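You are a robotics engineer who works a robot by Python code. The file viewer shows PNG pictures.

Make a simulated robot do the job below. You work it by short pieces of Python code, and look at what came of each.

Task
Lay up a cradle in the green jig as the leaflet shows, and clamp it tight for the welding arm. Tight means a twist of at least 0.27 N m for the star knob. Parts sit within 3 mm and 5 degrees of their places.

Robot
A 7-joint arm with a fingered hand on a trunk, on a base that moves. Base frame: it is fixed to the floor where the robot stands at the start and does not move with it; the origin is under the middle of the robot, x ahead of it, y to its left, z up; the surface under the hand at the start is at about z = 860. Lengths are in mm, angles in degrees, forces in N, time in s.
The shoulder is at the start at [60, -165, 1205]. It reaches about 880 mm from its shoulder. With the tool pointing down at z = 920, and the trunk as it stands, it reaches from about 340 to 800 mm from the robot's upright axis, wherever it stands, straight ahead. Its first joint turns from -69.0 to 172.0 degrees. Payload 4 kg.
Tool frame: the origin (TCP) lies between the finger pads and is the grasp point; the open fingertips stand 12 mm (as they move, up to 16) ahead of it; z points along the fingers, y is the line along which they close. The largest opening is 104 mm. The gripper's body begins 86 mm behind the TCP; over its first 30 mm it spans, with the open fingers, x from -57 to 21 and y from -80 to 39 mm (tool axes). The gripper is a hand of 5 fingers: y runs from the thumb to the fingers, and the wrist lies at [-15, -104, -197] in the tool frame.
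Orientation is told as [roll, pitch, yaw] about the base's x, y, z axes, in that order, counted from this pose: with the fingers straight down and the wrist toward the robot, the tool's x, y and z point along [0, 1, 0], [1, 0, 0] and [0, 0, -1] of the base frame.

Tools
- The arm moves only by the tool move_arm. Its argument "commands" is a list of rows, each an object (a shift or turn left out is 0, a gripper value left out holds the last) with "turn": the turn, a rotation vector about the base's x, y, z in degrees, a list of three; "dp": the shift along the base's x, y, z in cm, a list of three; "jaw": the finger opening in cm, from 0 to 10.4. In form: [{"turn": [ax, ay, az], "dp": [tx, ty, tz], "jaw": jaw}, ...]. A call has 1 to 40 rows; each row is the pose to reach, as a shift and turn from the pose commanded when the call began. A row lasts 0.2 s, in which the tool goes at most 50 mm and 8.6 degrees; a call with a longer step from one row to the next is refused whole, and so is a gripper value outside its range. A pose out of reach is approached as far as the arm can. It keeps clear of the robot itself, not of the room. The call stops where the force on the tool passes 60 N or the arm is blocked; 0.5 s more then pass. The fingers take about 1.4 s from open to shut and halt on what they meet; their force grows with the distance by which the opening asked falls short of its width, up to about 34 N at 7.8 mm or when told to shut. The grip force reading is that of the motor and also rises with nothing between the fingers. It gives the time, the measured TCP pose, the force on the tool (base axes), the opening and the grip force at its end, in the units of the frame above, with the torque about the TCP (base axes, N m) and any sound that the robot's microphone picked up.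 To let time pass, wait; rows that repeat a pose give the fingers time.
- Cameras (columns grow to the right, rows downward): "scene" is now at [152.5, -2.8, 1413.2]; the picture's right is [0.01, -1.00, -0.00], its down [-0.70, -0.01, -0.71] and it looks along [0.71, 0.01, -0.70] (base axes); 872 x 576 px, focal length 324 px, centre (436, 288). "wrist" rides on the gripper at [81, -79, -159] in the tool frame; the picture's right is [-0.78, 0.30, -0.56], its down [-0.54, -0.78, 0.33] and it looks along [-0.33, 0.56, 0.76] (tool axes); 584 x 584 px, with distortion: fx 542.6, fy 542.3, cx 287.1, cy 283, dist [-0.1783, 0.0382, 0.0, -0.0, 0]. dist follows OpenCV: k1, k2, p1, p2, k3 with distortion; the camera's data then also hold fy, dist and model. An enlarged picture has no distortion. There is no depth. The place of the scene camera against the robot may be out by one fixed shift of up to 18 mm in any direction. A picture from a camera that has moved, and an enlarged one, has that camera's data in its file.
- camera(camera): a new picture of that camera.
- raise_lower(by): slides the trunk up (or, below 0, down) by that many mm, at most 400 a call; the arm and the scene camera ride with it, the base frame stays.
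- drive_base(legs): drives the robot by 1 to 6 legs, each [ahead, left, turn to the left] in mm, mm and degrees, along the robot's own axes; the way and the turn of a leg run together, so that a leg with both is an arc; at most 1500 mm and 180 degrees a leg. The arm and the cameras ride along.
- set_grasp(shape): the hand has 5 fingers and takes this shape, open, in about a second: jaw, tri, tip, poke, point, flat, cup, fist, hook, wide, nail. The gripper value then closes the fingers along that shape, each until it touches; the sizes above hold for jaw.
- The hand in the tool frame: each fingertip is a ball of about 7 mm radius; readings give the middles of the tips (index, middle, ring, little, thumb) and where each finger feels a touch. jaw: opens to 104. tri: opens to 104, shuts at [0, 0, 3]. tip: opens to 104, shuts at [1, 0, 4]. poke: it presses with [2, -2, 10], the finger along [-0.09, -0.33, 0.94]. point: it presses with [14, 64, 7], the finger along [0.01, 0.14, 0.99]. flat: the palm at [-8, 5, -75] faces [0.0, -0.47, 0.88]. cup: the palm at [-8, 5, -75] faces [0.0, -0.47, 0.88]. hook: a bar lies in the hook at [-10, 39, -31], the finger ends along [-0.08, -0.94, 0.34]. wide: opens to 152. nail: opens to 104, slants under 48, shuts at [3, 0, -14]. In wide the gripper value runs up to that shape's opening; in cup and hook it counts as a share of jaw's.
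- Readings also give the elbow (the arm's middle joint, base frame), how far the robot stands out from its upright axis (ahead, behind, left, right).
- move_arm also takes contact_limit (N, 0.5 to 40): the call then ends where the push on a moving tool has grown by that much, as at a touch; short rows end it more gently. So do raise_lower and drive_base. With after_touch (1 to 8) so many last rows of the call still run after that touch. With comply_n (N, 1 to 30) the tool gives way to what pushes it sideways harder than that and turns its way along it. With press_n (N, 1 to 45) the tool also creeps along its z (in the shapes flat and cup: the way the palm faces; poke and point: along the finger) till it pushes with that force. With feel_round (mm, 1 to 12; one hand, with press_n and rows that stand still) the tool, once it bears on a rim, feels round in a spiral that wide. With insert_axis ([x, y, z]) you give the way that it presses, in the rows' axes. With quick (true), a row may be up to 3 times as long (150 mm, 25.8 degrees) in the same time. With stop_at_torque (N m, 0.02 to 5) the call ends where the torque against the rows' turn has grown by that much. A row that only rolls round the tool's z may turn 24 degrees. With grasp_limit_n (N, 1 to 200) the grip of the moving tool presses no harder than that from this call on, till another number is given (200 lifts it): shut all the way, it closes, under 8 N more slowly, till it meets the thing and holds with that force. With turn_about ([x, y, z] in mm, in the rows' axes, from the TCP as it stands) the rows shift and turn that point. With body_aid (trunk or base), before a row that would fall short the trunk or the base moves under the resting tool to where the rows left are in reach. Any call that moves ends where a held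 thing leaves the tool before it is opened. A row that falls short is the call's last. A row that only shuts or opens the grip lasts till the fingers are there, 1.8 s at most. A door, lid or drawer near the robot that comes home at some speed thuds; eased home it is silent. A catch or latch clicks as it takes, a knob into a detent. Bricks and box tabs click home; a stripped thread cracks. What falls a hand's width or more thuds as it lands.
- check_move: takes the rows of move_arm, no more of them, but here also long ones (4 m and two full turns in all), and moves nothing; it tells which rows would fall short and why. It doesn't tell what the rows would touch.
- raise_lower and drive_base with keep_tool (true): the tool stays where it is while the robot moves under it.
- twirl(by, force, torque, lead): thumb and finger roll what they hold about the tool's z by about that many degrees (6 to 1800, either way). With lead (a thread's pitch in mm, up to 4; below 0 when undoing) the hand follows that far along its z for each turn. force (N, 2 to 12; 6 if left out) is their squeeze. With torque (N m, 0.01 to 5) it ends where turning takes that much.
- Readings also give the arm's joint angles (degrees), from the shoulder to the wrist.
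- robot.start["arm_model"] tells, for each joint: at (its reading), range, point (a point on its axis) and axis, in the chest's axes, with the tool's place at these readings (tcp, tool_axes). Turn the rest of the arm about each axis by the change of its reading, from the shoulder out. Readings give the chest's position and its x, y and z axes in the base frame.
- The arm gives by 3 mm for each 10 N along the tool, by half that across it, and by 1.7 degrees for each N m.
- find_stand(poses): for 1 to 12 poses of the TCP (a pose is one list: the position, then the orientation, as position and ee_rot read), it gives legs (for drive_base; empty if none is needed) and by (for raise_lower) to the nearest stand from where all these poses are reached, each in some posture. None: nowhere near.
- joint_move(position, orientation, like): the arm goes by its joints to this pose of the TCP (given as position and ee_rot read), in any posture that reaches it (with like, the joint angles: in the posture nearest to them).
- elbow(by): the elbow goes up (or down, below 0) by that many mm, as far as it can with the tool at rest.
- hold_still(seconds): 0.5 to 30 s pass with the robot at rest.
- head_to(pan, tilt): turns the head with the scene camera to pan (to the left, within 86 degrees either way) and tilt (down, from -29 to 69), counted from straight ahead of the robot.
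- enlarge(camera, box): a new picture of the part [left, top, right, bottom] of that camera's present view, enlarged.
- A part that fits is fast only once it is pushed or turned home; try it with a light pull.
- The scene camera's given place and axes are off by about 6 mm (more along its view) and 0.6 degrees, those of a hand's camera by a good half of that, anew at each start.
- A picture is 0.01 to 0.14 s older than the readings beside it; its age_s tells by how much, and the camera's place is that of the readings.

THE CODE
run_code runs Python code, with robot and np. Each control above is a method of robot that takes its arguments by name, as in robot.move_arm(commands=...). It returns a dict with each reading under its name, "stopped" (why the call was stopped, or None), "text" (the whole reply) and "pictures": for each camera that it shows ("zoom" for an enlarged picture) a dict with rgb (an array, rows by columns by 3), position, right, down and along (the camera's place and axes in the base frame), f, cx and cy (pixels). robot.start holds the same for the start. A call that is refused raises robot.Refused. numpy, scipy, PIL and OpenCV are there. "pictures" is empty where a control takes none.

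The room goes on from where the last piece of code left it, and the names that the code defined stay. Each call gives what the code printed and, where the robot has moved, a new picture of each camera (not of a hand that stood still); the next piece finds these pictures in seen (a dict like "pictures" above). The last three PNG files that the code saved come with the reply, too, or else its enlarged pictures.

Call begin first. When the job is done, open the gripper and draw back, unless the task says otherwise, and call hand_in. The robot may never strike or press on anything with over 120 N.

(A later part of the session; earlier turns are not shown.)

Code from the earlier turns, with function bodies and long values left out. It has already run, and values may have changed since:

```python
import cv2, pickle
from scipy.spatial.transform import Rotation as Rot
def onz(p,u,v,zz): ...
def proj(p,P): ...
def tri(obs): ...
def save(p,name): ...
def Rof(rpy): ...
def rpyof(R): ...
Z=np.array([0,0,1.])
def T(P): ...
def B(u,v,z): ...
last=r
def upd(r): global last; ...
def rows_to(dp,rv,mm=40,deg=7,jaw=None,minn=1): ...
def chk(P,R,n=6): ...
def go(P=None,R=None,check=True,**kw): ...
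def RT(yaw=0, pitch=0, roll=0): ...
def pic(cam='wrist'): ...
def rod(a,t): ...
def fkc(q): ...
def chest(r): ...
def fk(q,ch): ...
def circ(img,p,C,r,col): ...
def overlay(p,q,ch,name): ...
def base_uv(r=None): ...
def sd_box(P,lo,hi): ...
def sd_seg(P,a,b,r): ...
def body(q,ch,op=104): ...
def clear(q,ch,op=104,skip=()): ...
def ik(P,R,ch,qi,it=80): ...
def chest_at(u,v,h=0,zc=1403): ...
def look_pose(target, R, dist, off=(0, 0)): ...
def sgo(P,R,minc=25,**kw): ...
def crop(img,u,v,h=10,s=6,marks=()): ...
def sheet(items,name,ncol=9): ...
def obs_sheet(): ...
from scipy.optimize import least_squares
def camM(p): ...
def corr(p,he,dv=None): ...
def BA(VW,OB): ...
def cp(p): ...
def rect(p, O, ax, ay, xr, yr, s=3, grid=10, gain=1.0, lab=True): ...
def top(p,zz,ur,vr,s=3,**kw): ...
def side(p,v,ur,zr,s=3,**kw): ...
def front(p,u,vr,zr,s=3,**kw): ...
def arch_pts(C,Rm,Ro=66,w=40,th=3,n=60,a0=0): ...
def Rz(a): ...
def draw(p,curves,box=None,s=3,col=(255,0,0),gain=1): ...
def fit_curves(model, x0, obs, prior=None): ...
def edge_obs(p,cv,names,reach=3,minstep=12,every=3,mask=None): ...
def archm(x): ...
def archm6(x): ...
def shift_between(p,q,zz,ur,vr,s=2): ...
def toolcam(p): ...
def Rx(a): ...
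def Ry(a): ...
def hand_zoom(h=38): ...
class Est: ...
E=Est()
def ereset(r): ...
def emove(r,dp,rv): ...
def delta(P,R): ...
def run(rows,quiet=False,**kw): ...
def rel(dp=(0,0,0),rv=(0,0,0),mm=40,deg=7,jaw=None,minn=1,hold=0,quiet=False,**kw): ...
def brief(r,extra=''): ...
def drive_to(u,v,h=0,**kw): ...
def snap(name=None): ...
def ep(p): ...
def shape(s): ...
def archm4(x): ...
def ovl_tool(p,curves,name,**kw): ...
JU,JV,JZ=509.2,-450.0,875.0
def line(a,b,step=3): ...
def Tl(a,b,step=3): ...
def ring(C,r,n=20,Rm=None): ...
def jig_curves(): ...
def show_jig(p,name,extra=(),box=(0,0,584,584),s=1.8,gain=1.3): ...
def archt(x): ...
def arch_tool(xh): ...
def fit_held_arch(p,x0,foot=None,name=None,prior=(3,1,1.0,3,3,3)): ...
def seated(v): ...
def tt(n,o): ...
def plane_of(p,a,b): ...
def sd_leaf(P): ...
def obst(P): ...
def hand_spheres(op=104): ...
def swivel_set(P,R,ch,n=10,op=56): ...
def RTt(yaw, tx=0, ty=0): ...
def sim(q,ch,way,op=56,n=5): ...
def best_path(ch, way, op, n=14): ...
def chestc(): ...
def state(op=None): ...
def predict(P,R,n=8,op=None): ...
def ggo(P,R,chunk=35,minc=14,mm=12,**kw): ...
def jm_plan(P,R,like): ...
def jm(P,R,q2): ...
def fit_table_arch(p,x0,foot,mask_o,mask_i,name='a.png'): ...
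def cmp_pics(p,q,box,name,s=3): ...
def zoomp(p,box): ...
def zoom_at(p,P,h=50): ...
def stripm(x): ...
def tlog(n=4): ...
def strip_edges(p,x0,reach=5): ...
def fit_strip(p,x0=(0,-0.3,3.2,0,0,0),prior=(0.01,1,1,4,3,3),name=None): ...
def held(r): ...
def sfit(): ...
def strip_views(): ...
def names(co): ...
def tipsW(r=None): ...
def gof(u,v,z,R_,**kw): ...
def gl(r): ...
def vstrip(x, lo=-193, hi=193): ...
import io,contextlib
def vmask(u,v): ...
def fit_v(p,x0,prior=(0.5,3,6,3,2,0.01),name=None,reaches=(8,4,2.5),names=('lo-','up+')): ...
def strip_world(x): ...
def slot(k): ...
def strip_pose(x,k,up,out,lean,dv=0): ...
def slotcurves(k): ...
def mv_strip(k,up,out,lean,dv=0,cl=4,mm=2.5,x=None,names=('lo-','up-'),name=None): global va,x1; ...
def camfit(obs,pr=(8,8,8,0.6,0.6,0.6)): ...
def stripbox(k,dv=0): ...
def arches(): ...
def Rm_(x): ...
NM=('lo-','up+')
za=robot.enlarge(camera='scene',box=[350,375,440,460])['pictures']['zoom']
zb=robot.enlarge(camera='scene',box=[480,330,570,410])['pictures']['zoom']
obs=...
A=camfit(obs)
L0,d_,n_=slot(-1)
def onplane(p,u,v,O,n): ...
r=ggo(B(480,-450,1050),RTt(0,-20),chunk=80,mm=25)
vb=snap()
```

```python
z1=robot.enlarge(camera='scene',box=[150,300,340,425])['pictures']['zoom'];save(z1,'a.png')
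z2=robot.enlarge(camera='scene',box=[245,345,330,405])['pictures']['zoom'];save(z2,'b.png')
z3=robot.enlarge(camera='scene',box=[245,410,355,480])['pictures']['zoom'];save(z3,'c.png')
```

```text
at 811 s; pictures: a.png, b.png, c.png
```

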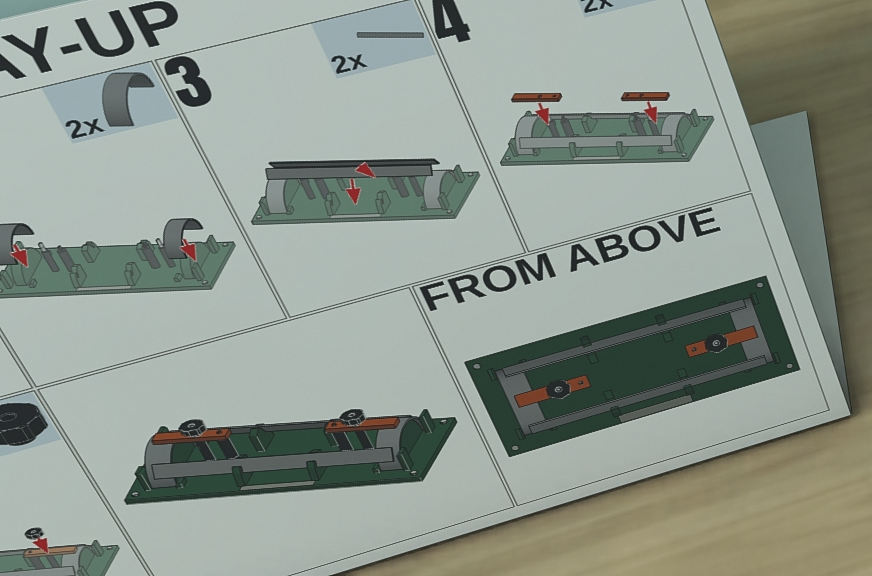

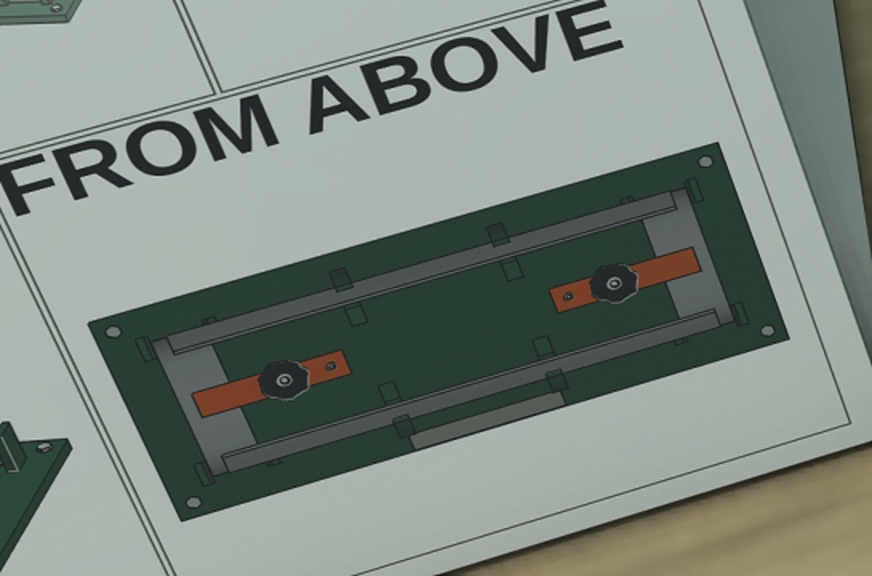

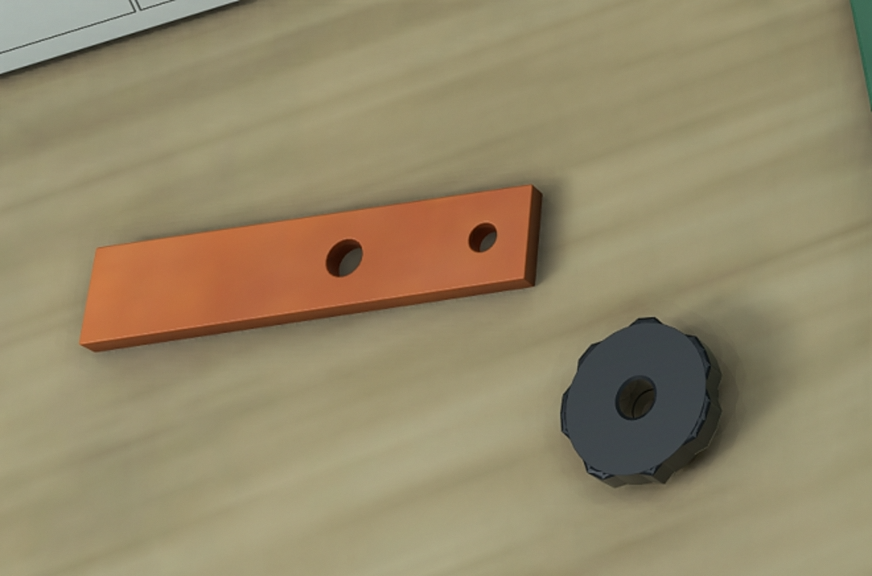

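```python
for nm_,uv in (('big',(344,258)),('small',(482,237)),('c1',(96,248)),('c2',(80,344)),('c3',(532,185)),('c4',(525,279))):
    print(nm_,T(onz(A(z3),*uv,870)))
print('knob',T(onz(A(z3),636,397,886.3)))
Rb=RTt(-12,-15)
qq=np.array(last['joint angles'])
for x_ in sim(qq,chestc(),[(B(480,-250,1050),RTt(-6,-15)),(B(480,-100,1000),Rb),(B(497,-58,930),RT(-12)),(B(497,-58,873),RT(-12))],op=44): print(x_)
```

```text
big [498.37 -69.81 870.  ]
small [ 491.42 -105.11  870.  ]
c1 [523.08  -7.45 870.  ]
c2 [499.8  -3.1 870. ]
c3 [ 500.38 -119.28  870.  ]
c4 [ 476.93 -114.82  870.  ]
knob [ 434.12 -142.42  886.3 ]
([(136.0, 'side', 'upper'), (142.0, 'leaf', 'f')], [78, 28, -108, 125, 46, -85, 111], [473, -568, 1345])
([(106.0, 'leaf', 'f'), (144.0, 'stand', 'tip')], [69, 1, -106, 99, 47, -89, 118], [487, -411, 1290])
([(71.0, 'leaf', 'f'), (80.0, 'table', 'th')], [62, -12, -117, 82, 32, -88, 125], [457, -338, 1254])
([(23.0, 'table', 'th'), (44.0, 'leaf', 'f')], [56, -14, -121, 72, 28, -82, 125], [435, -327, 1227])
at 811 s; pictures: none, as the robot has not moved
```

```python
ggo(B(480,-330,1050),RTt(-6,-15),chunk=80,mm=30)
drive_to(105,-90,0)
state()
ggo(B(470,-115,960),Rb,chunk=80,mm=30,jaw=44)
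va=snap()
save(top(ep(va),870,(455,545),(-135,10),7,grid=5),'a.png')
```

```text
t=813.5 read=[ 479.9 -330.5 1050.2] est=[ 479.98 -330.09 1050.04] rot=[ 0.1 15.  12.3] F=[0.1 0.2 0. ] M=[0.01 0.02 0.  ] open=27.5 ff=0.1 q= [80, 44, -111, 132, 43, -79, 104] 
   least clearance (151.0, 'side', 'upper') elbow [ 425.77 -642.59 1360.9 ]
t=815.6 read=[ 476.24 -160.66 1050.2 ] est=[ 476.24 -160.66 1050.2 ] rot=[ 0.1 15.1 12.5] F=[ 0.2 -0.1  0.3] M=[-0.01  0.   -0.03] open=27.5 ff=0.0 q= [80, 44, -111, 132, 43, -79, 104] 
base [103.03 -93.27   0.6 ] [437.0, 240.0, 240.0, 462.0]
clear [(138.0, 'leaf', 'f'), (184.0, 'stand', 'f'), (203.0, 'table', 'f'), (370.0, 'side', 'upper')] elbow [ 422.21 -476.26 1361.7 ] q [  80.   44. -111.  132.   43.  -79.  104.]
t=817.9 read=[ 470.85 -114.54  964.8 ] est=[ 470.3  -114.83  961.71] rot=[ 0.1 15.2  6.4] F=[0.  0.1 0.1] M=[-0.02  0.   -0.01] open=43.9 ff=0.0 q= [68, 32, -113, 119, 34, -80, 115] 
   least clearance (96.0, 'leaf', 'f') elbow [ 442.6  -418.75 1293.  ]
at 818 s; pictures: scene, wrist, a.png
```

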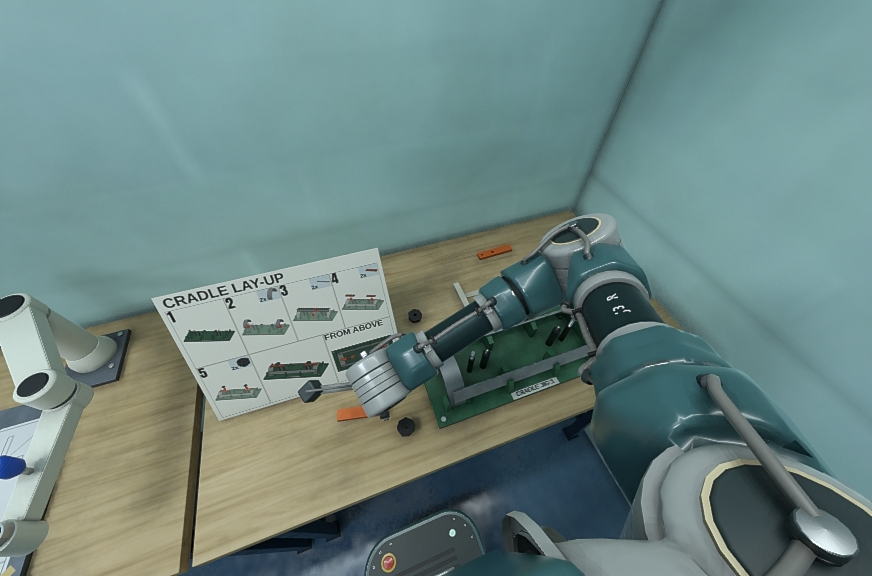

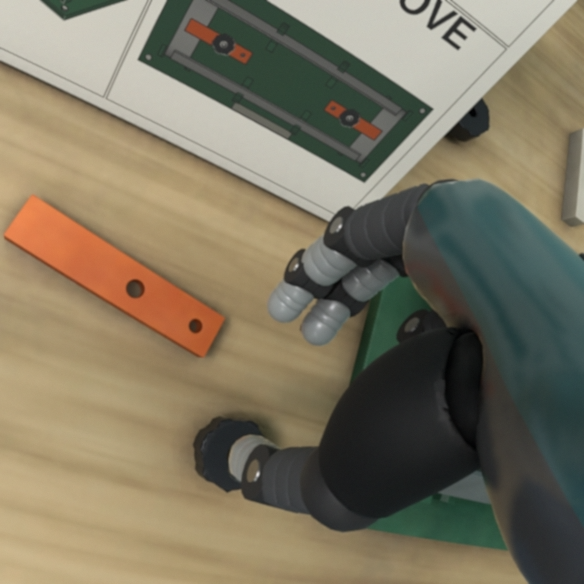

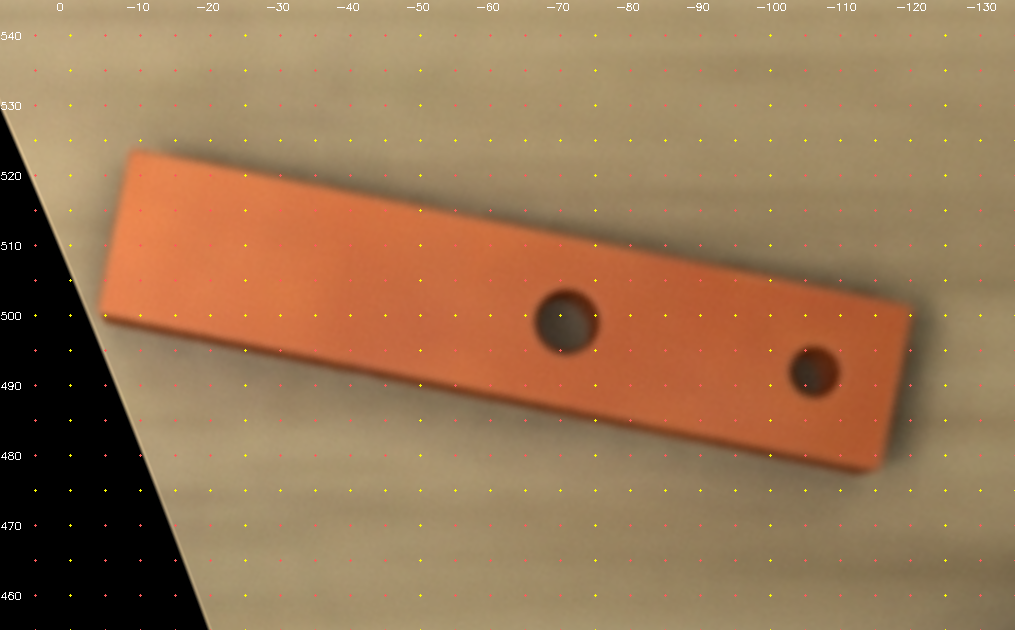

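```python
Rb=RT(-11.3)
ggo(B(500.2,-66.1,920),Rb,chunk=60,mm=20)
r=go(B(500.2,-66.1,882),Rb,mm=8,contact_limit=4)
va=snap()
save(top(ep(va),870,(455,545),(-135,10),7,grid=5),'a.png');print(tipsW())
```

```text
t=820.2 read=[500.78 -66.08 921.  ] est=[500.34 -66.1  920.25] rot=[-0.1  0.   7.2] F=[-0.7 -0.5  0. ] M=[ 0.03 -0.01 -0.04] open=43.9 ff=0.0 q= [62, 19, -117, 108, 17, -87, 123] 
   least clearance (63.0, 'leaf', 'f') elbow [ 450.02 -345.68 1246.7 ]
t=822.1 read=[501.82 -66.43 881.5 ] est=[500.54 -66.17 881.89] rot=[-0.2 -0.1  7.2] F=[ 0.6  0.4 -0.6] M=[0.01 0.   0.03] open=43.9 ff=0.0 q= [58, 17, -119, 101, 14, -83, 124] 
[[ 531.57  -62.46  877.7 ]
 [ 526.97  -81.43  878.01]
 [ 488.71  -89.16  938.31]
 [ 484.89 -101.14  943.52]
 [ 470.91  -59.86  878.98]]
at 823 s; pictures: scene, wrist, a.png
```

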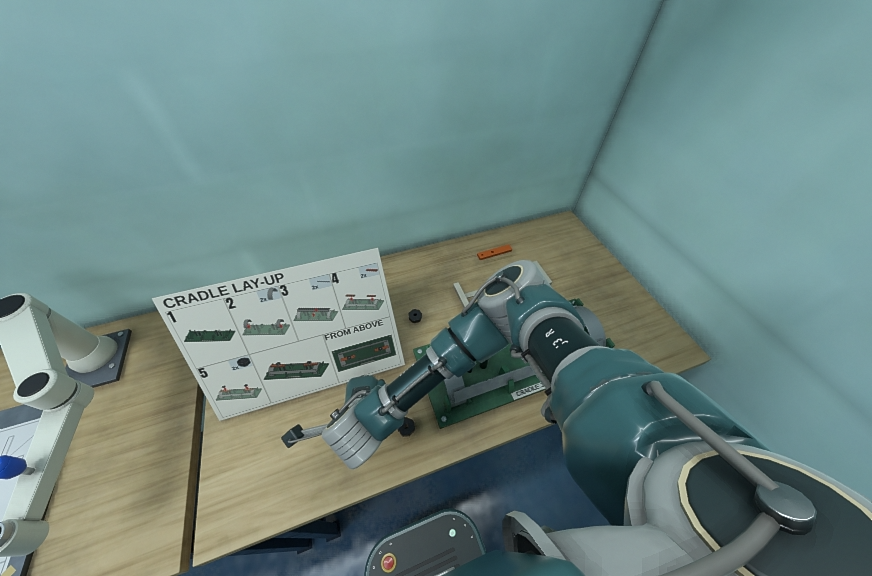

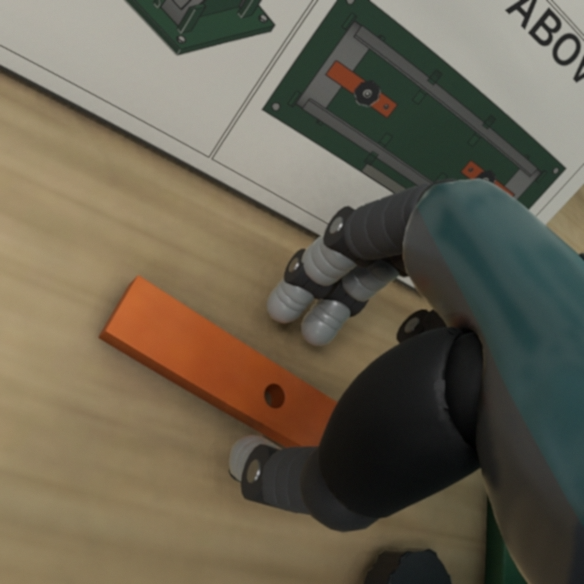

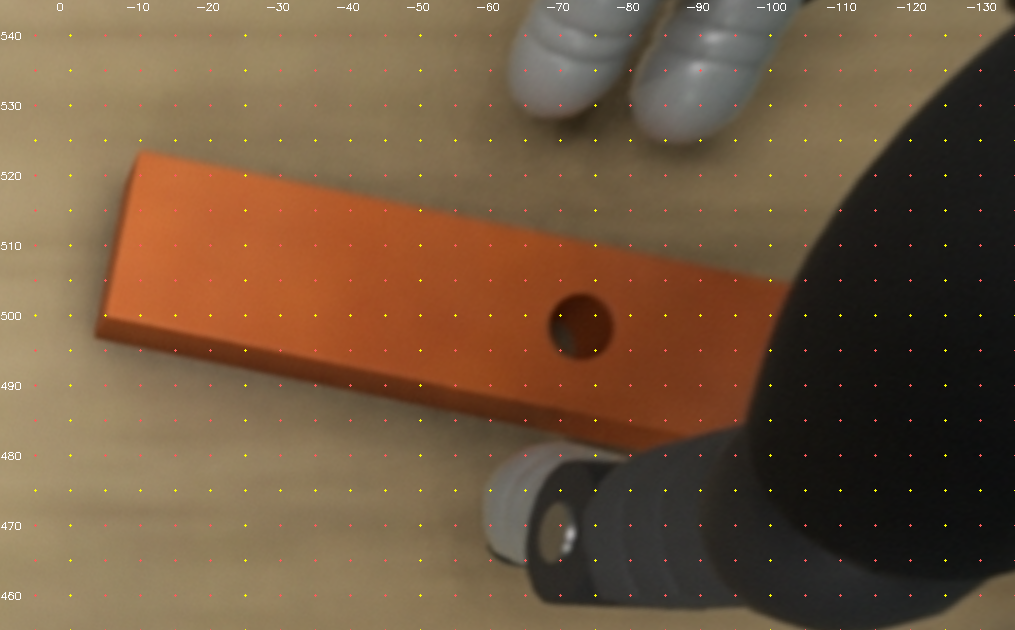

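```python
r=rel((0,0,-7),mm=2,contact_limit=4)
for k_ in range(7):
    r=rel((0,0,-0.8),mm=1,hold=2,quiet=True)
    print(T(E.P),r['mean force'],r.get('touch'))
    if r.get('touch'): break
r=rel((0,0,0.8),hold=1,quiet=True)
r=rel((0,0,0),jaw=0,hold=4,grasp_limit_n=6,quiet=True);gl(r)
r=rel((0,0,0),jaw=0,hold=3,grasp_limit_n=12,quiet=True);gl(r)
r=rel((0,0,12),mm=3,hold=2,quiet=True);gl(r)
va=snap()
```

```text
t=823.9 read=[500.71 -65.64 876.4 ] est=[500.57 -66.08 875.16] rot=[-0.1 -0.1  7.2] F=[ 0.7  0.1 -0.8] M=[0.01 0.02 0.02] open=43.9 ff=0.0 q= [58, 16, -120, 100, 14, -82, 125] 
[500.57 -66.08 874.36] [-0.26, -0.03, 0.19] None
[500.57 -66.08 873.56] [0.13, 0.39, -0.35] None
[500.57 -66.08 872.76] [-0.11, -0.01, 0.13] None
[500.57 -66.08 871.96] [0.26, -0.06, 0.51] [None, [-12.8, 27.3, 12.2], None, None, None]
   touch [[8.3, 10.1, 3.9], [-7.7, 9.8, 4.5], None, None, [0.4, -14.6, 2.4]] tips [[8.3, 16.4, 4.4], [-8.1, 15.0, 4.1], [0.1, -19.0, 3.1]] F [0.11, -0.03, 0.26] open 19.5 ff 5.8 None
   touch [[8.8, 10.1, 4.3], [-7.6, 10.2, 4.5], None, None, [-0.1, -13.6, 3.4]] tips [[7.7, 14.9, 3.6], [-8.1, 15.0, 4.1], [0.1, -19.0, 3.1]] F [-0.02, -0.27, 0.5] open 18.7 ff 11.8 None
   touch [[8.6, 9.5, 3.8], [-7.9, 9.9, 4.0], None, None, [0.6, -13.8, 3.4]] tips [[7.7, 14.9, 3.6], [-8.1, 15.0, 4.1], [0.9, -19.8, 2.8]] F [0.2, -0.55, -2.04] open 18.5 ff 12.1 None
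at 832 s; pictures: scene, wrist
```

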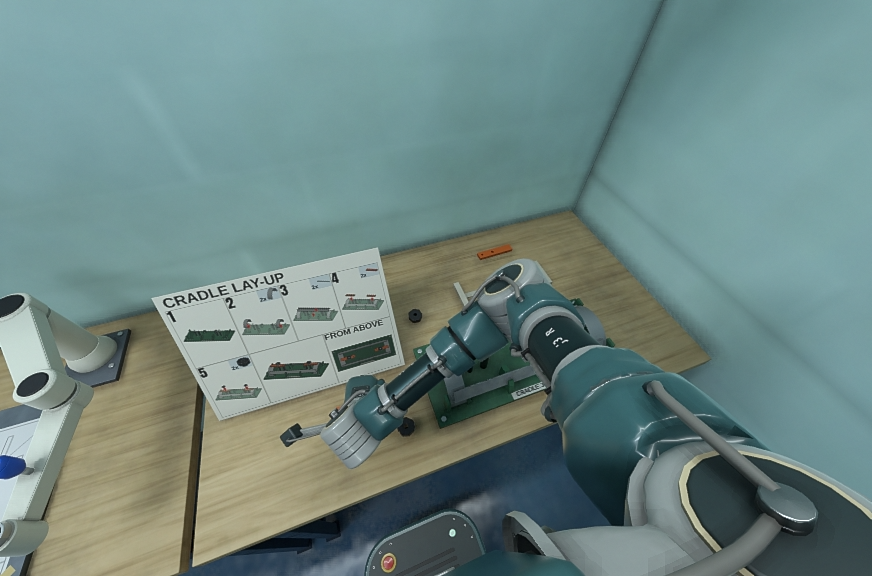

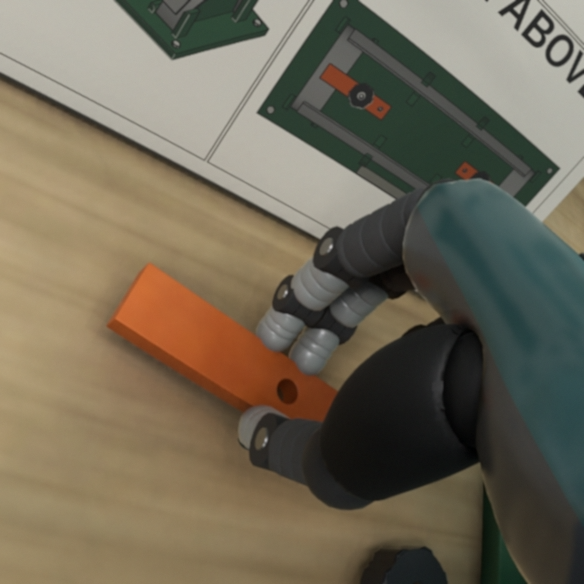

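```python
BT=10.0
def barm(x,s=1):
    # x: big-hole centre on the top face (tool frame), rotation vector; s=+1 nose toward tool +x
    Rm=Rot.from_rotvec(x[3:6],degrees=True).as_matrix();f=lambda a,b:x[:3]+line(a,b,1.5)@Rm.T
    a,b=(-48,66) if s>0 else (-66,48)
    c={'t+':f([a,12,0],[b,12,0]),'t-':f([a,-12,0],[b,-12,0]),'b-':f([a,-12,BT],[b,-12,BT]),'e':f([b,-12,0],[b,12,0]),'eb':f([b,-12,BT],[b,12,BT]),'ev':f([b,-12,0],[b,-12,BT])}
    t=np.linspace(0,2*np.pi,41);cir=np.c_[np.cos(t),np.sin(t),0*t]
    c['big']=x[:3]+(4.6*cir)@Rm.T;c['small']=x[:3]+(3.6*cir+[-36*s,0,0])@Rm.T
    return c
zz=zoomp(va,[95,230,355,490]);save(zz,'b.png');print(zz['rgb'].shape)
xb=np.array([-6.5,-2,2.8,0,0,0.])
def tcz(z_):
    q=dict(z_)
    # enlarged picture: same centre of projection, axes may differ from the full view
    return q
print({k:zz[k] for k in ('position','right','down','along','f','cx','cy')},{k:va[k] for k in ('position','right','down','along','f','cx','cy')})
save(draw(toolcam(zz),list(barm(xb).values()),box=np.array([0,0,584,584]),s=2),'a.png')
```

```text
(584, 584, 3)
{'position': array([ 409.4,  167.2, 1043.2]), 'right': array([ 0.38, -0.74,  0.56]), 'down': array([-0.71, -0.62, -0.33]), 'along': array([ 0.59, -0.27, -0.76]), 'f': 1163.2, 'cx': 433.6, 'cy': 116.4} {'position': array([ 409.4,  167.2, 1043.2]), 'right': array([ 0.38, -0.74,  0.56]), 'down': array([-0.71, -0.62, -0.33]), 'along': array([ 0.59, -0.27, -0.76]), 'f': 542.6, 'cx': 287.1, 'cy': 283.0}
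at 832 s; pictures: b.png, a.png
```

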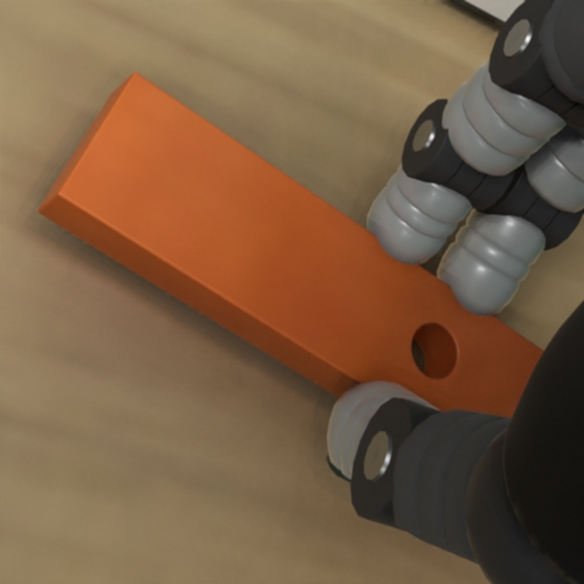

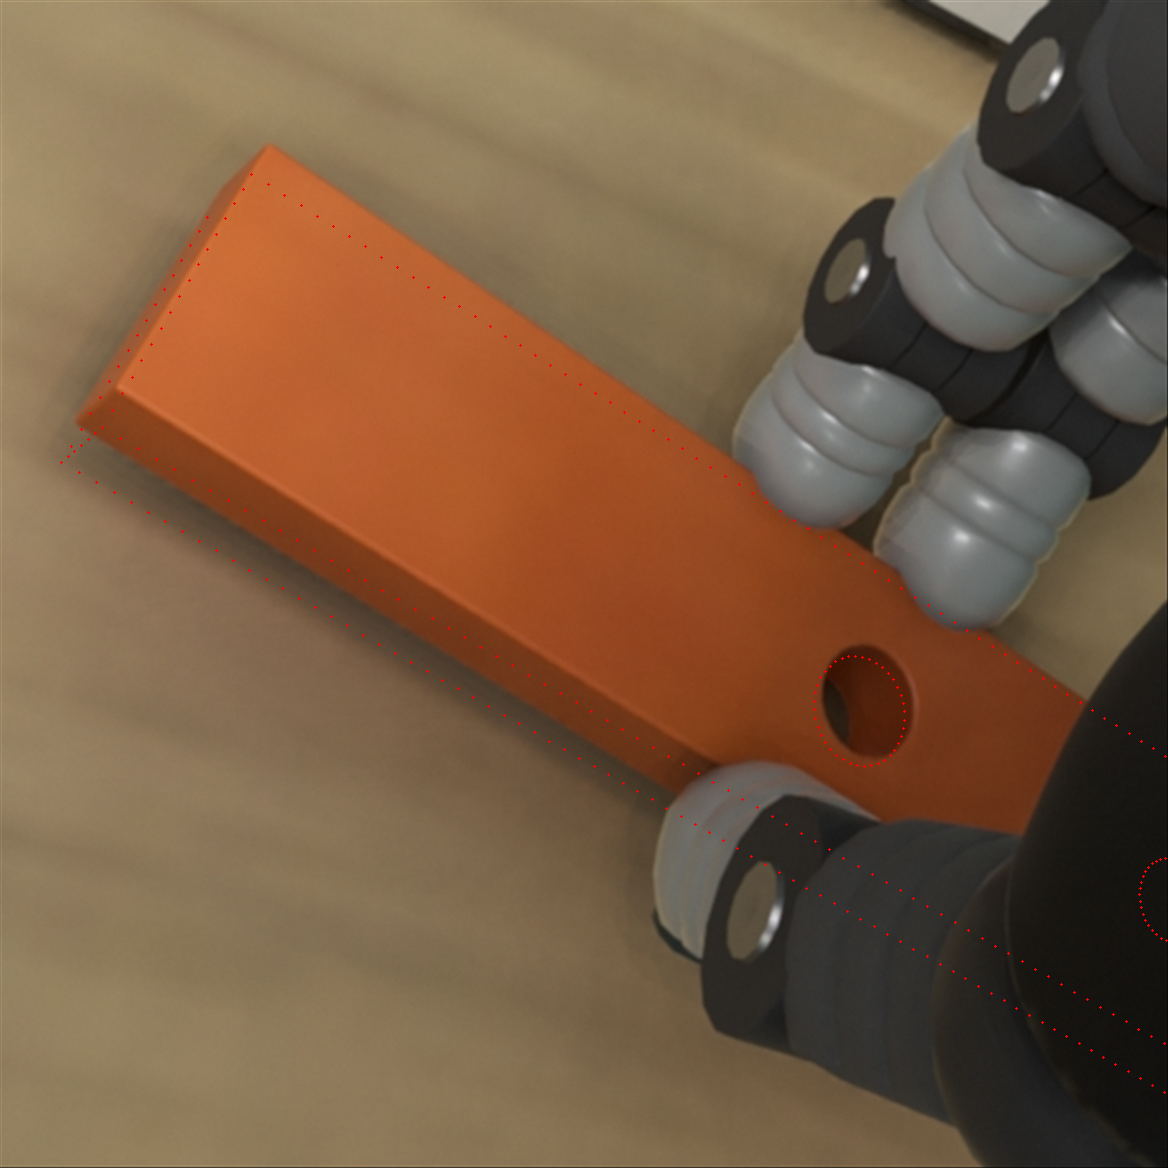

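```python
def barmask(zp):
    rgb=zp['rgb'].astype(float);o=((rgb[...,0]-rgb[...,2])/(rgb.sum(2)+30)>0.3).astype(np.uint8)
    grey=((rgb.max(2)-rgb.min(2))/(rgb.max(2)+20)<0.17).astype(np.uint8)
    grey=cv2.dilate(cv2.morphologyEx(grey,cv2.MORPH_OPEN,np.ones((5,5),np.uint8)),np.ones((13,13),np.uint8))
    o=cv2.dilate(o,np.ones((9,9),np.uint8))
    return lambda u,v: bool(o[int(v),int(u)]) and not grey[int(v),int(u)]
def fit_bar(zp,x0,s=1,reaches=(5,2.5),name=None,prior=(3,2,1,4,3,4),names=('t+','t-','b-','e','big','small'),usegrey=True):
    pc=toolcam(zp);x=np.array(x0,float);m=barmask(zp)
    for reach in reaches:
        e=edge_obs(pc,barm(x,s),names,reach=reach,minstep=12,every=1,mask=m)
        for it in range(2):
            with contextlib.redirect_stdout(io.StringIO()) as f_:
                x=fit_curves(lambda y:barm(y,s),np.array(x0,float),e,prior=np.array(prior))
            cv=barm(x,s);keep=[]
            for o_ in e:
                q=proj(pc,cv[o_[1]]);a=q[:-1];d=q[1:]-a;pt=np.array(o_[2:]);t=np.clip(((pt-a)*d).sum(1)/(d*d).sum(1),0,1)
                keep.append(np.linalg.norm(pt-a-t[:,None]*d,axis=1).min())
            e=[o_ for o_,k in zip(e,keep) if k<max(1.5,2.5*np.median(keep))]
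    print(f_.getvalue().strip(),len(e))
    if name: save(draw(pc,list(barm(x,s).values()),box=np.array([0,0,584,584]),s=2,col=(0,255,0)),name)
    return x
def barpts(x):
    c=barm(x);c['p1']=c['e'][-1:];c['p2']=c['e'][:1];c['p3']=c['eb'][:1];c['bc']=x[None,:3];return c
pc=toolcam(zz)
xb=fit_curves(barpts,xb,[(pc,n_,u_/2,v_/2) for n_,u_,v_ in (('p1',269,145),('p2',119,385),('p3',77,422),('t+',735,455),('t+',1085,697),('t-',720,767),('b-',680,793),('bc',868,702))],prior=np.array((3,2,1,4,3,4)))
xb=fit_bar(zz,xb,name='a.png')
```

```text
fit [-6.29 -1.22  1.73 -0.12 -0.86  2.15] rms 0.93
fit [-6.08 -1.57  1.27 -0.08 -1.06  2.24] rms 0.42 167
at 832 s; pictures: a.png
```

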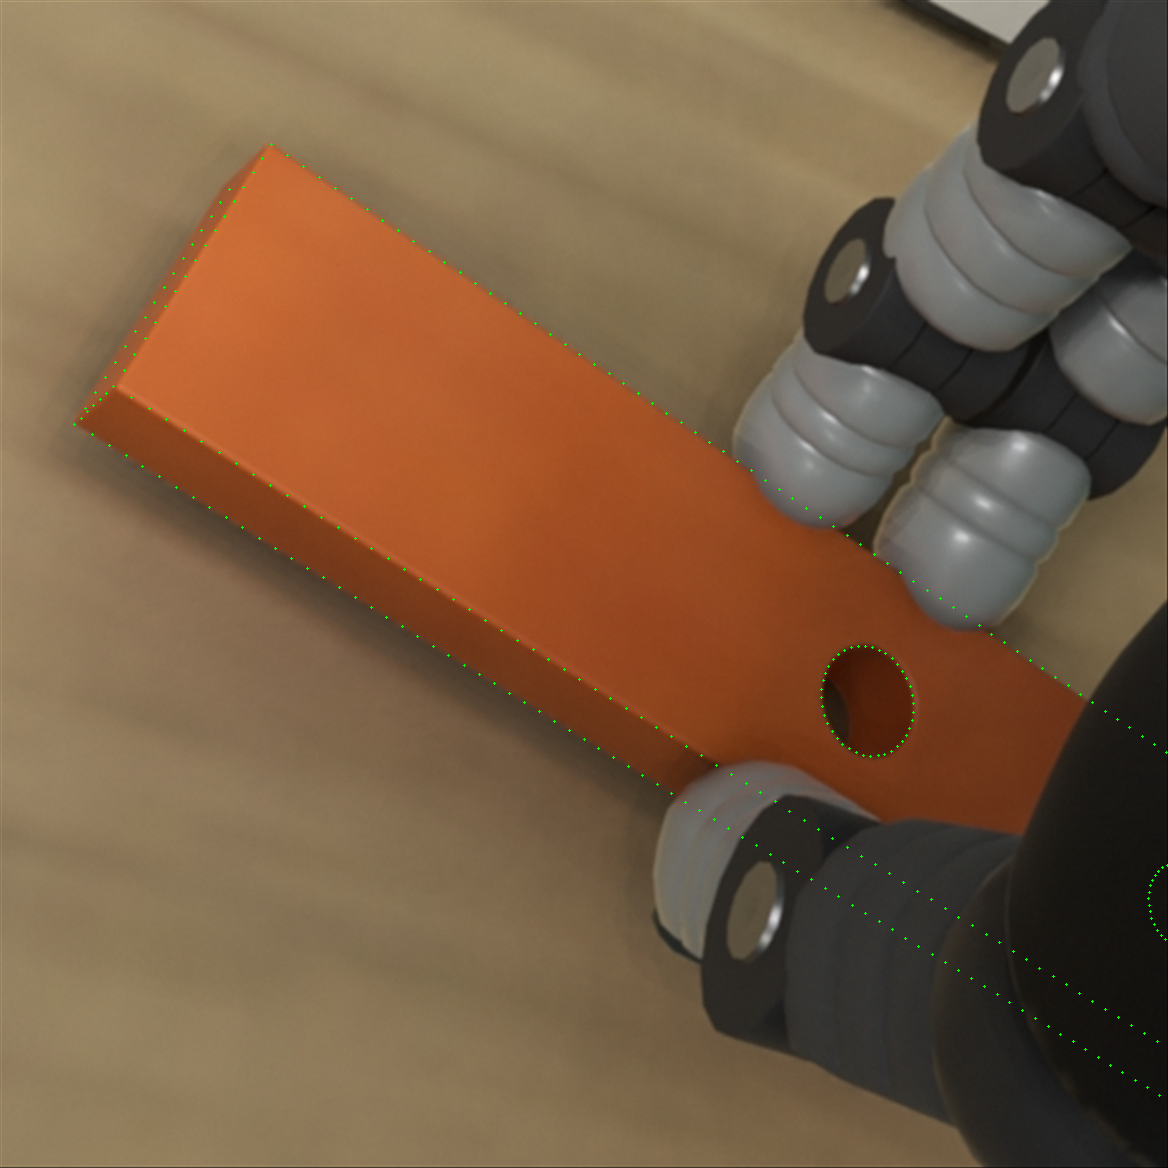

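```python
def bar_pose(x,s,zb,du=0,dv=0,yaw=0):
    # underside of the big hole at height zb over stud s (+1 left, -1 right)
    Rm=Rot.from_rotvec(x[3:6],degrees=True).as_matrix();R_=RT(yaw)@Rm.T
    return B(JU+du,JV+s*127.8+dv,zb+BT)-R_@x[:3],R_
Pt,Rt=bar_pose(xb,1,985,28,-75)
r=ggo(B(500,-66,1005),RT(-11),chunk=100,mm=15);gl(r)
r=ggo(Pt+Z*8,Rt,chunk=100,mm=18);gl(r)
r=go(Pt,Rt,mm=4,quiet=True)
va=snap();show_jig(ep(va),'a.png',s=2)
```

```text
t=835.2 read=[ 501.    -66.05 1005.9 ] est=[ 500.17  -66.01 1005.16] rot=[-0.2  0.1  7.1] F=[ 0.6 -0.2 -1.2] M=[ 0.01 -0.02  0.01] open=17.5 ff=12.3 | touch: [[8.4, 10.4, 3.7], [-8.9, 9.7, 3.5], None, None, [-0.3, -13.9, 2.5]] q= [69, 21, -112, 120, 26, -95, 121] 
   least clearance (81.0, 'leaf', 'f') elbow [ 466.96 -356.24 1291.4 ]
   touch [[8.4, 10.4, 3.7], [-8.9, 9.7, 3.5], None, None, [-0.3, -13.9, 2.5]] tips [[8.3, 15.9, 4.0], [-9.1, 15.2, 4.3], [0.4, -18.9, 3.5]] F None open 17.5 ff 12.3 None
t=841.3 read=[ 538.61 -392.78 1003.5 ] est=[ 538.55 -391.51 1004.16] rot=[ 1.   0.1 20.3] F=[-0.2 -0.5 -2.1] M=[-0.05 -0.01  0.01] open=18.9 ff=12.2 | touch: [[8.2, 9.9, 2.9], [-8.7, 10.0, 3.0], None, None, [0.6, -13.8, 3.6]] q= [81, 79, -122, 118, 20, -36, 79] 
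   least clearance (99.0, 'leaf', 'f') elbow [ 243.55 -587.17 1394.  ]
   touch [[8.2, 9.9, 2.9], [-8.7, 10.0, 3.0], None, None, [0.6, -13.8, 3.6]] tips [[9.4, 15.8, 3.0], [-9.0, 13.7, 2.7], [-0.4, -18.8, 3.2]] F None open 18.9 ff 12.2 None
at 843 s; pictures: scene, wrist, a.png
```

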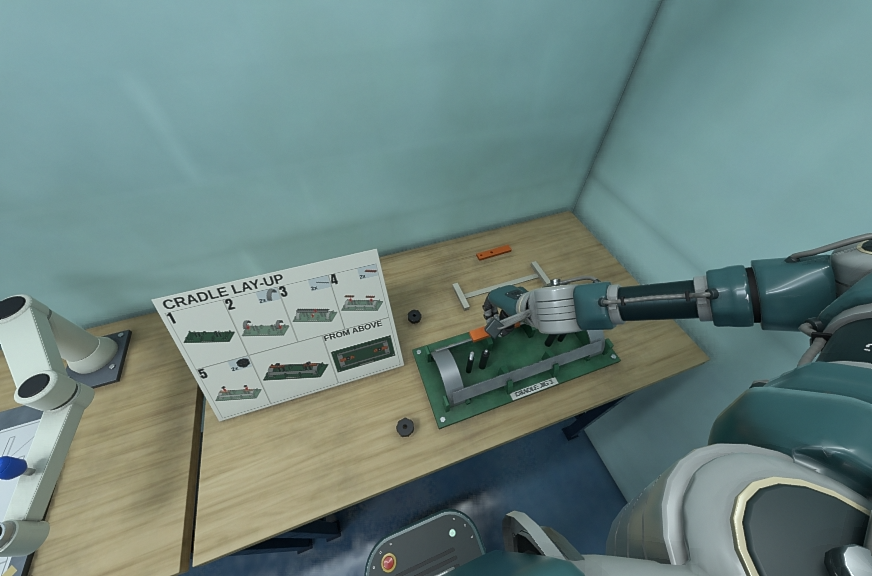

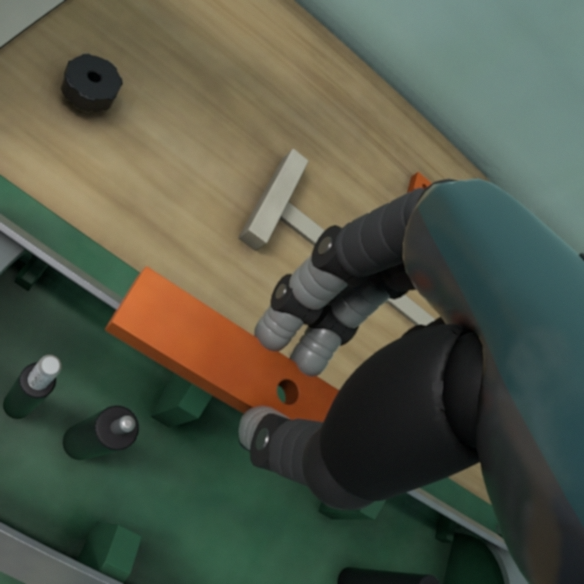

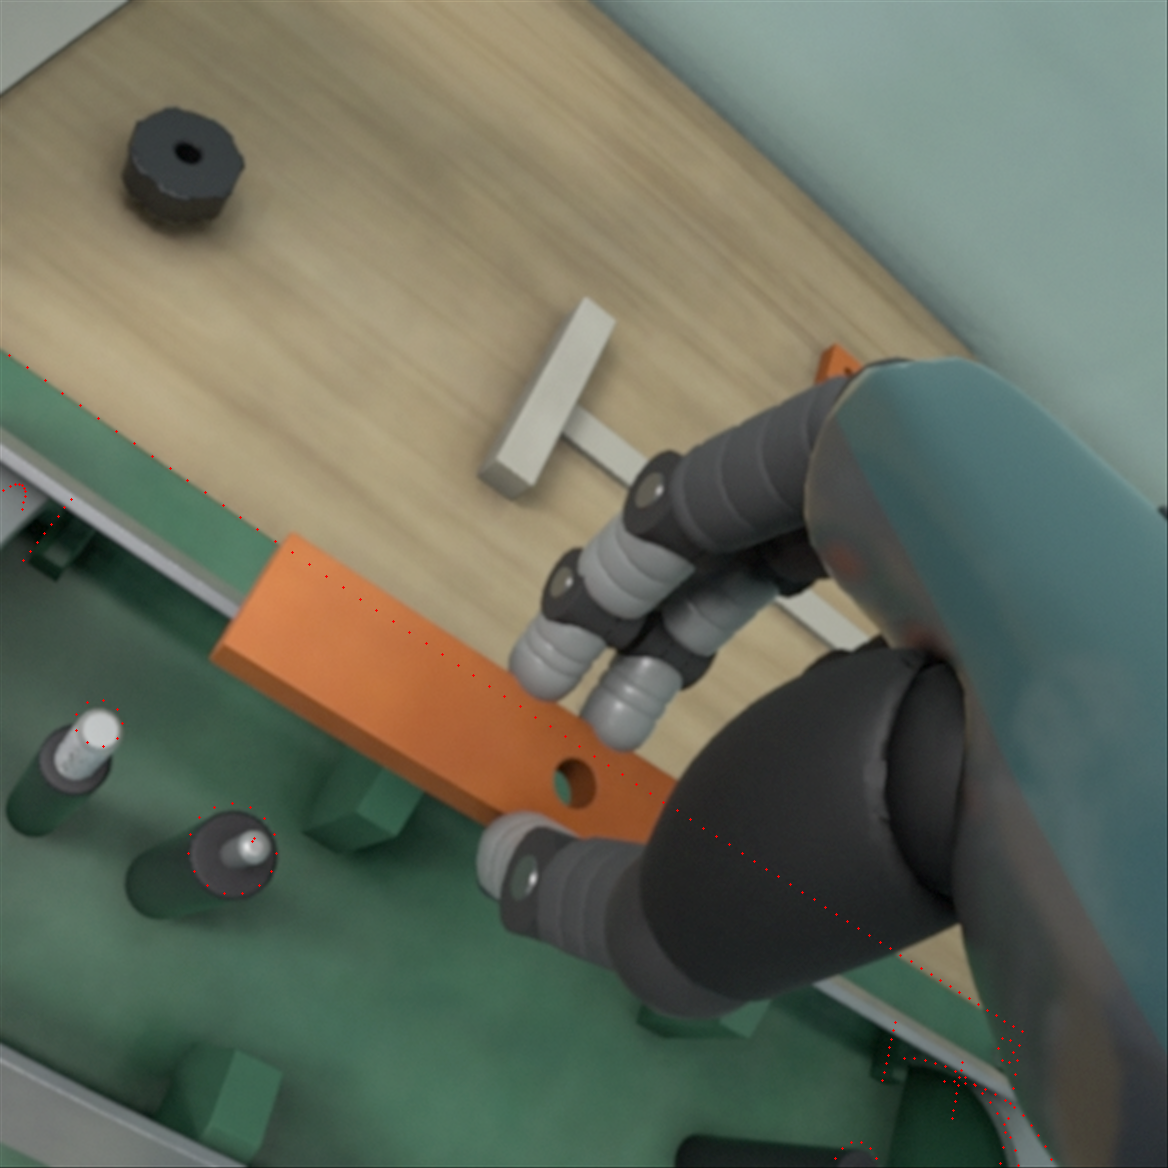

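```python
zj=zoomp(va,[0,330,150,480]);save(draw(ep(zj),jig_curves()[:3],box=np.array([0,0,584,584]),s=2),'b.png')
zz=zoomp(va,[95,230,355,490]);xb=fit_bar(zz,xb,name='a.png')
```

```text
fit [-5.92 -1.99  0.49 -0.68 -3.96  2.24] rms 0.41 157
at 843 s; pictures: b.png, a.png
```

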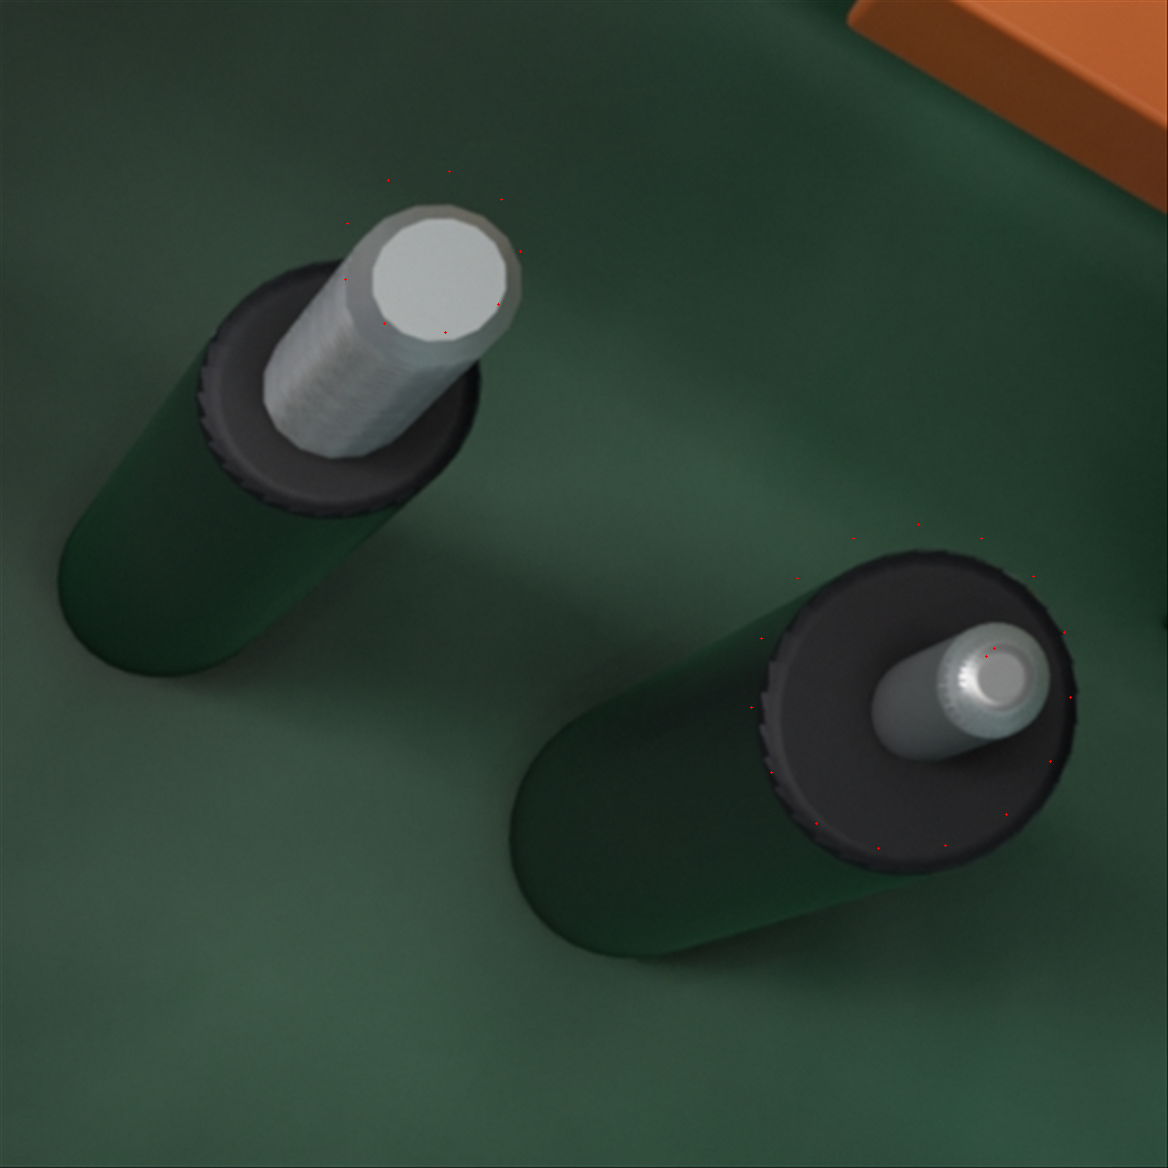

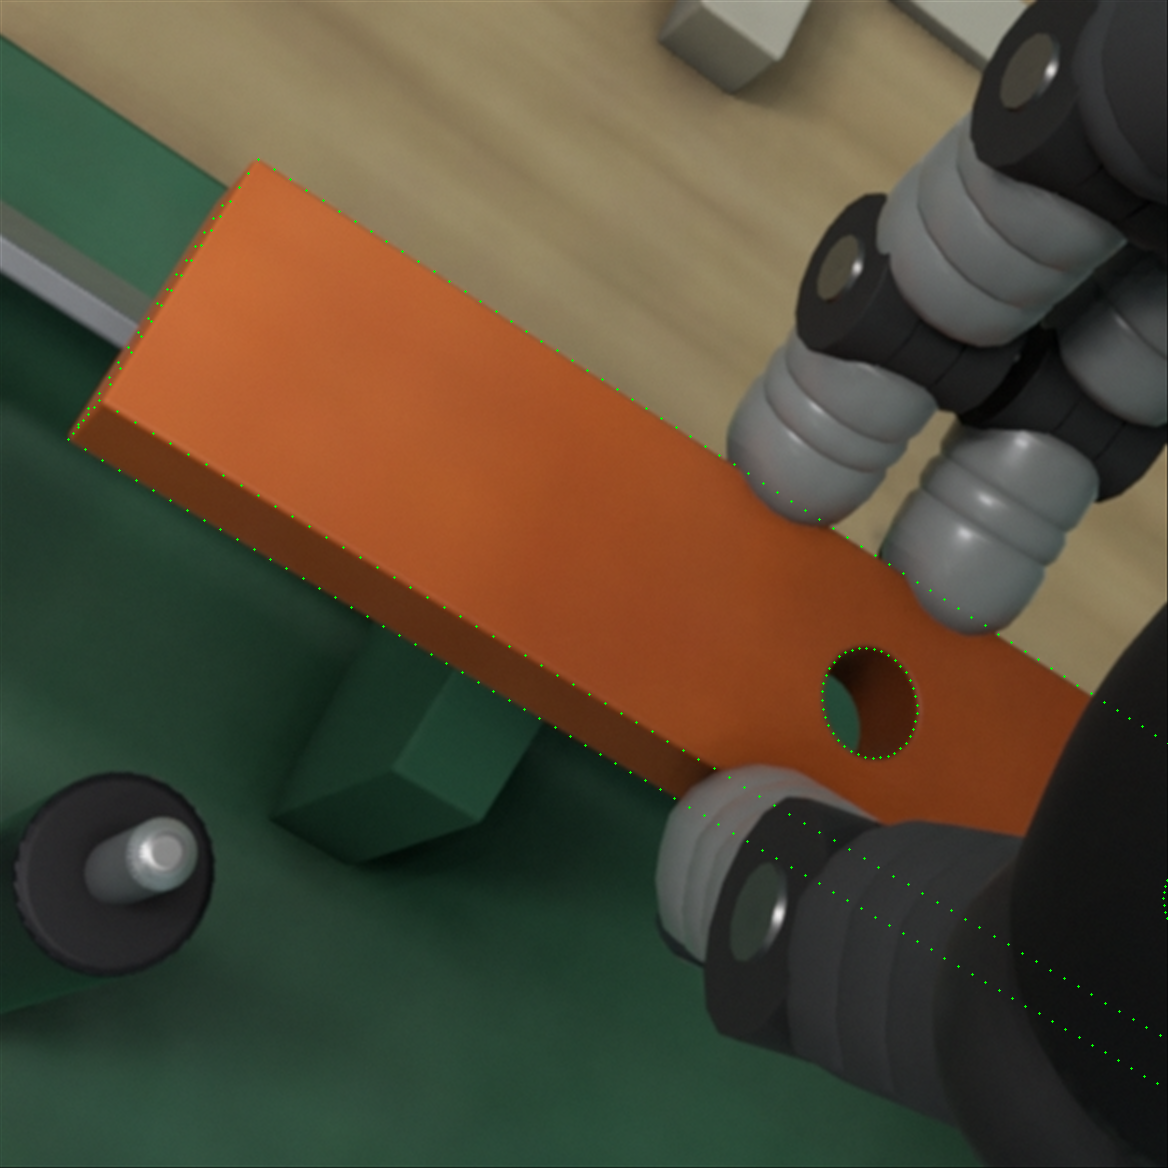

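```python
def posefix(obs,pr=(2,2,0.8,0.15,0.15,0.25),w=1.0,apply=True):
    p0=obs[0][0]
    def cam(p,x):
        q=dict(p);q['EP']=p['EP']+x[:3];q['ER']=Rot.from_rotvec(x[3:],degrees=True).as_matrix()@p['ER'];return ep(q)
    def f(x): return np.r_[np.concatenate([(proj(cam(p,x),P_)[0]-uv)/w for p,P_,uv in obs]),x/np.array(pr)]
    s=least_squares(f,np.zeros(6));print('fix',T(s.x[:3]).round(2),s.x[3:].round(2),'res',(s.fun[:-6]*w).round(1))
    if apply: E.P=E.P+s.x[:3];E.R=Rot.from_rotvec(s.x[3:],degrees=True).as_matrix()@E.R;E.v=0.15**2;E.w=0.05**2
    return lambda p:cam(p,s.x)
C=posefix([(zj,B(JU,JV+127.8,969.3),(219.5,139.5)),(zj,B(JU,JV+91.8,956.3),(500.5,339)),(zj,B(JU,JV+91.8,942.5),(459,355.5))],w=1.5)
for z_ in (938,940,942): print(z_,T(onz(C(zj),169.5,194,z_)))
xp=xb.copy();xp[4]-=0.5
Pt,Rt=bar_pose(xp,1,976)
r=go(Pt+Z*6,Rt,mm=15,quiet=True)
r=go(Pt,Rt,mm=3,quiet=True,contact_limit=3);brief(r)
va=snap();zz=zoomp(va,[95,230,355,490]);xb=fit_bar(zz,xp)
def bar_world(x,s):
    c=barm(x,s);Rm=Rot.from_rotvec(x[3:6],degrees=True).as_matrix();o=x[:3]+Rm@[0,0,BT]
    print('big underside',T(E.P+E.R@o),'small underside',T(E.P+E.R@(o+Rm@[-36*s,0,0])),'nose',T(E.P+E.R@(o+Rm@[66*s,0,0])))
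bar_world(xb,1)
save(draw(ep(zz),jig_curves()[:3]+[ring(B(JU,JV+127.8,JZ),7,20),ring(B(JU,JV+127.8,940),7,20)],box=np.array([0,0,584,584]),s=2),'a.png')
```

```text
fix [ 1.04  1.06 -0.13] [-0.02 -0.05  0.02] res [-0.1  0.2 -1.7  0.1  1.8 -0.4]
938 [ 510.16 -322.29  938.  ]
940 [ 509.67 -322.23  940.  ]
942 [ 509.19 -322.16  942.  ]
t=845.1 read=[ 510.35 -317.08  986.4 ] est=[ 510.91 -316.34  986.88] rot=[ 4.7  0.8 20.6] F=[-0.4 -0.7 -1.6] M=[0.01 0.01 0.01] open=18.9 ff=11.7 | touch: [[8.8, 10.1, 2.5], [-8.9, 9.7, 2.3], None, None, [-0.1, -13.9, 3.1]] q= [72, 73, -119, 124, 10, -43, 92] 
fit [-6.1  -1.88  0.73 -0.9  -3.95  2.14] rms 0.35 114
big underside [ 509.3  -322.34  975.7 ] small underside [ 509.35 -358.34  975.36] nose [ 509.19 -256.34  976.31]
at 846 s; pictures: scene, wrist, a.png
```

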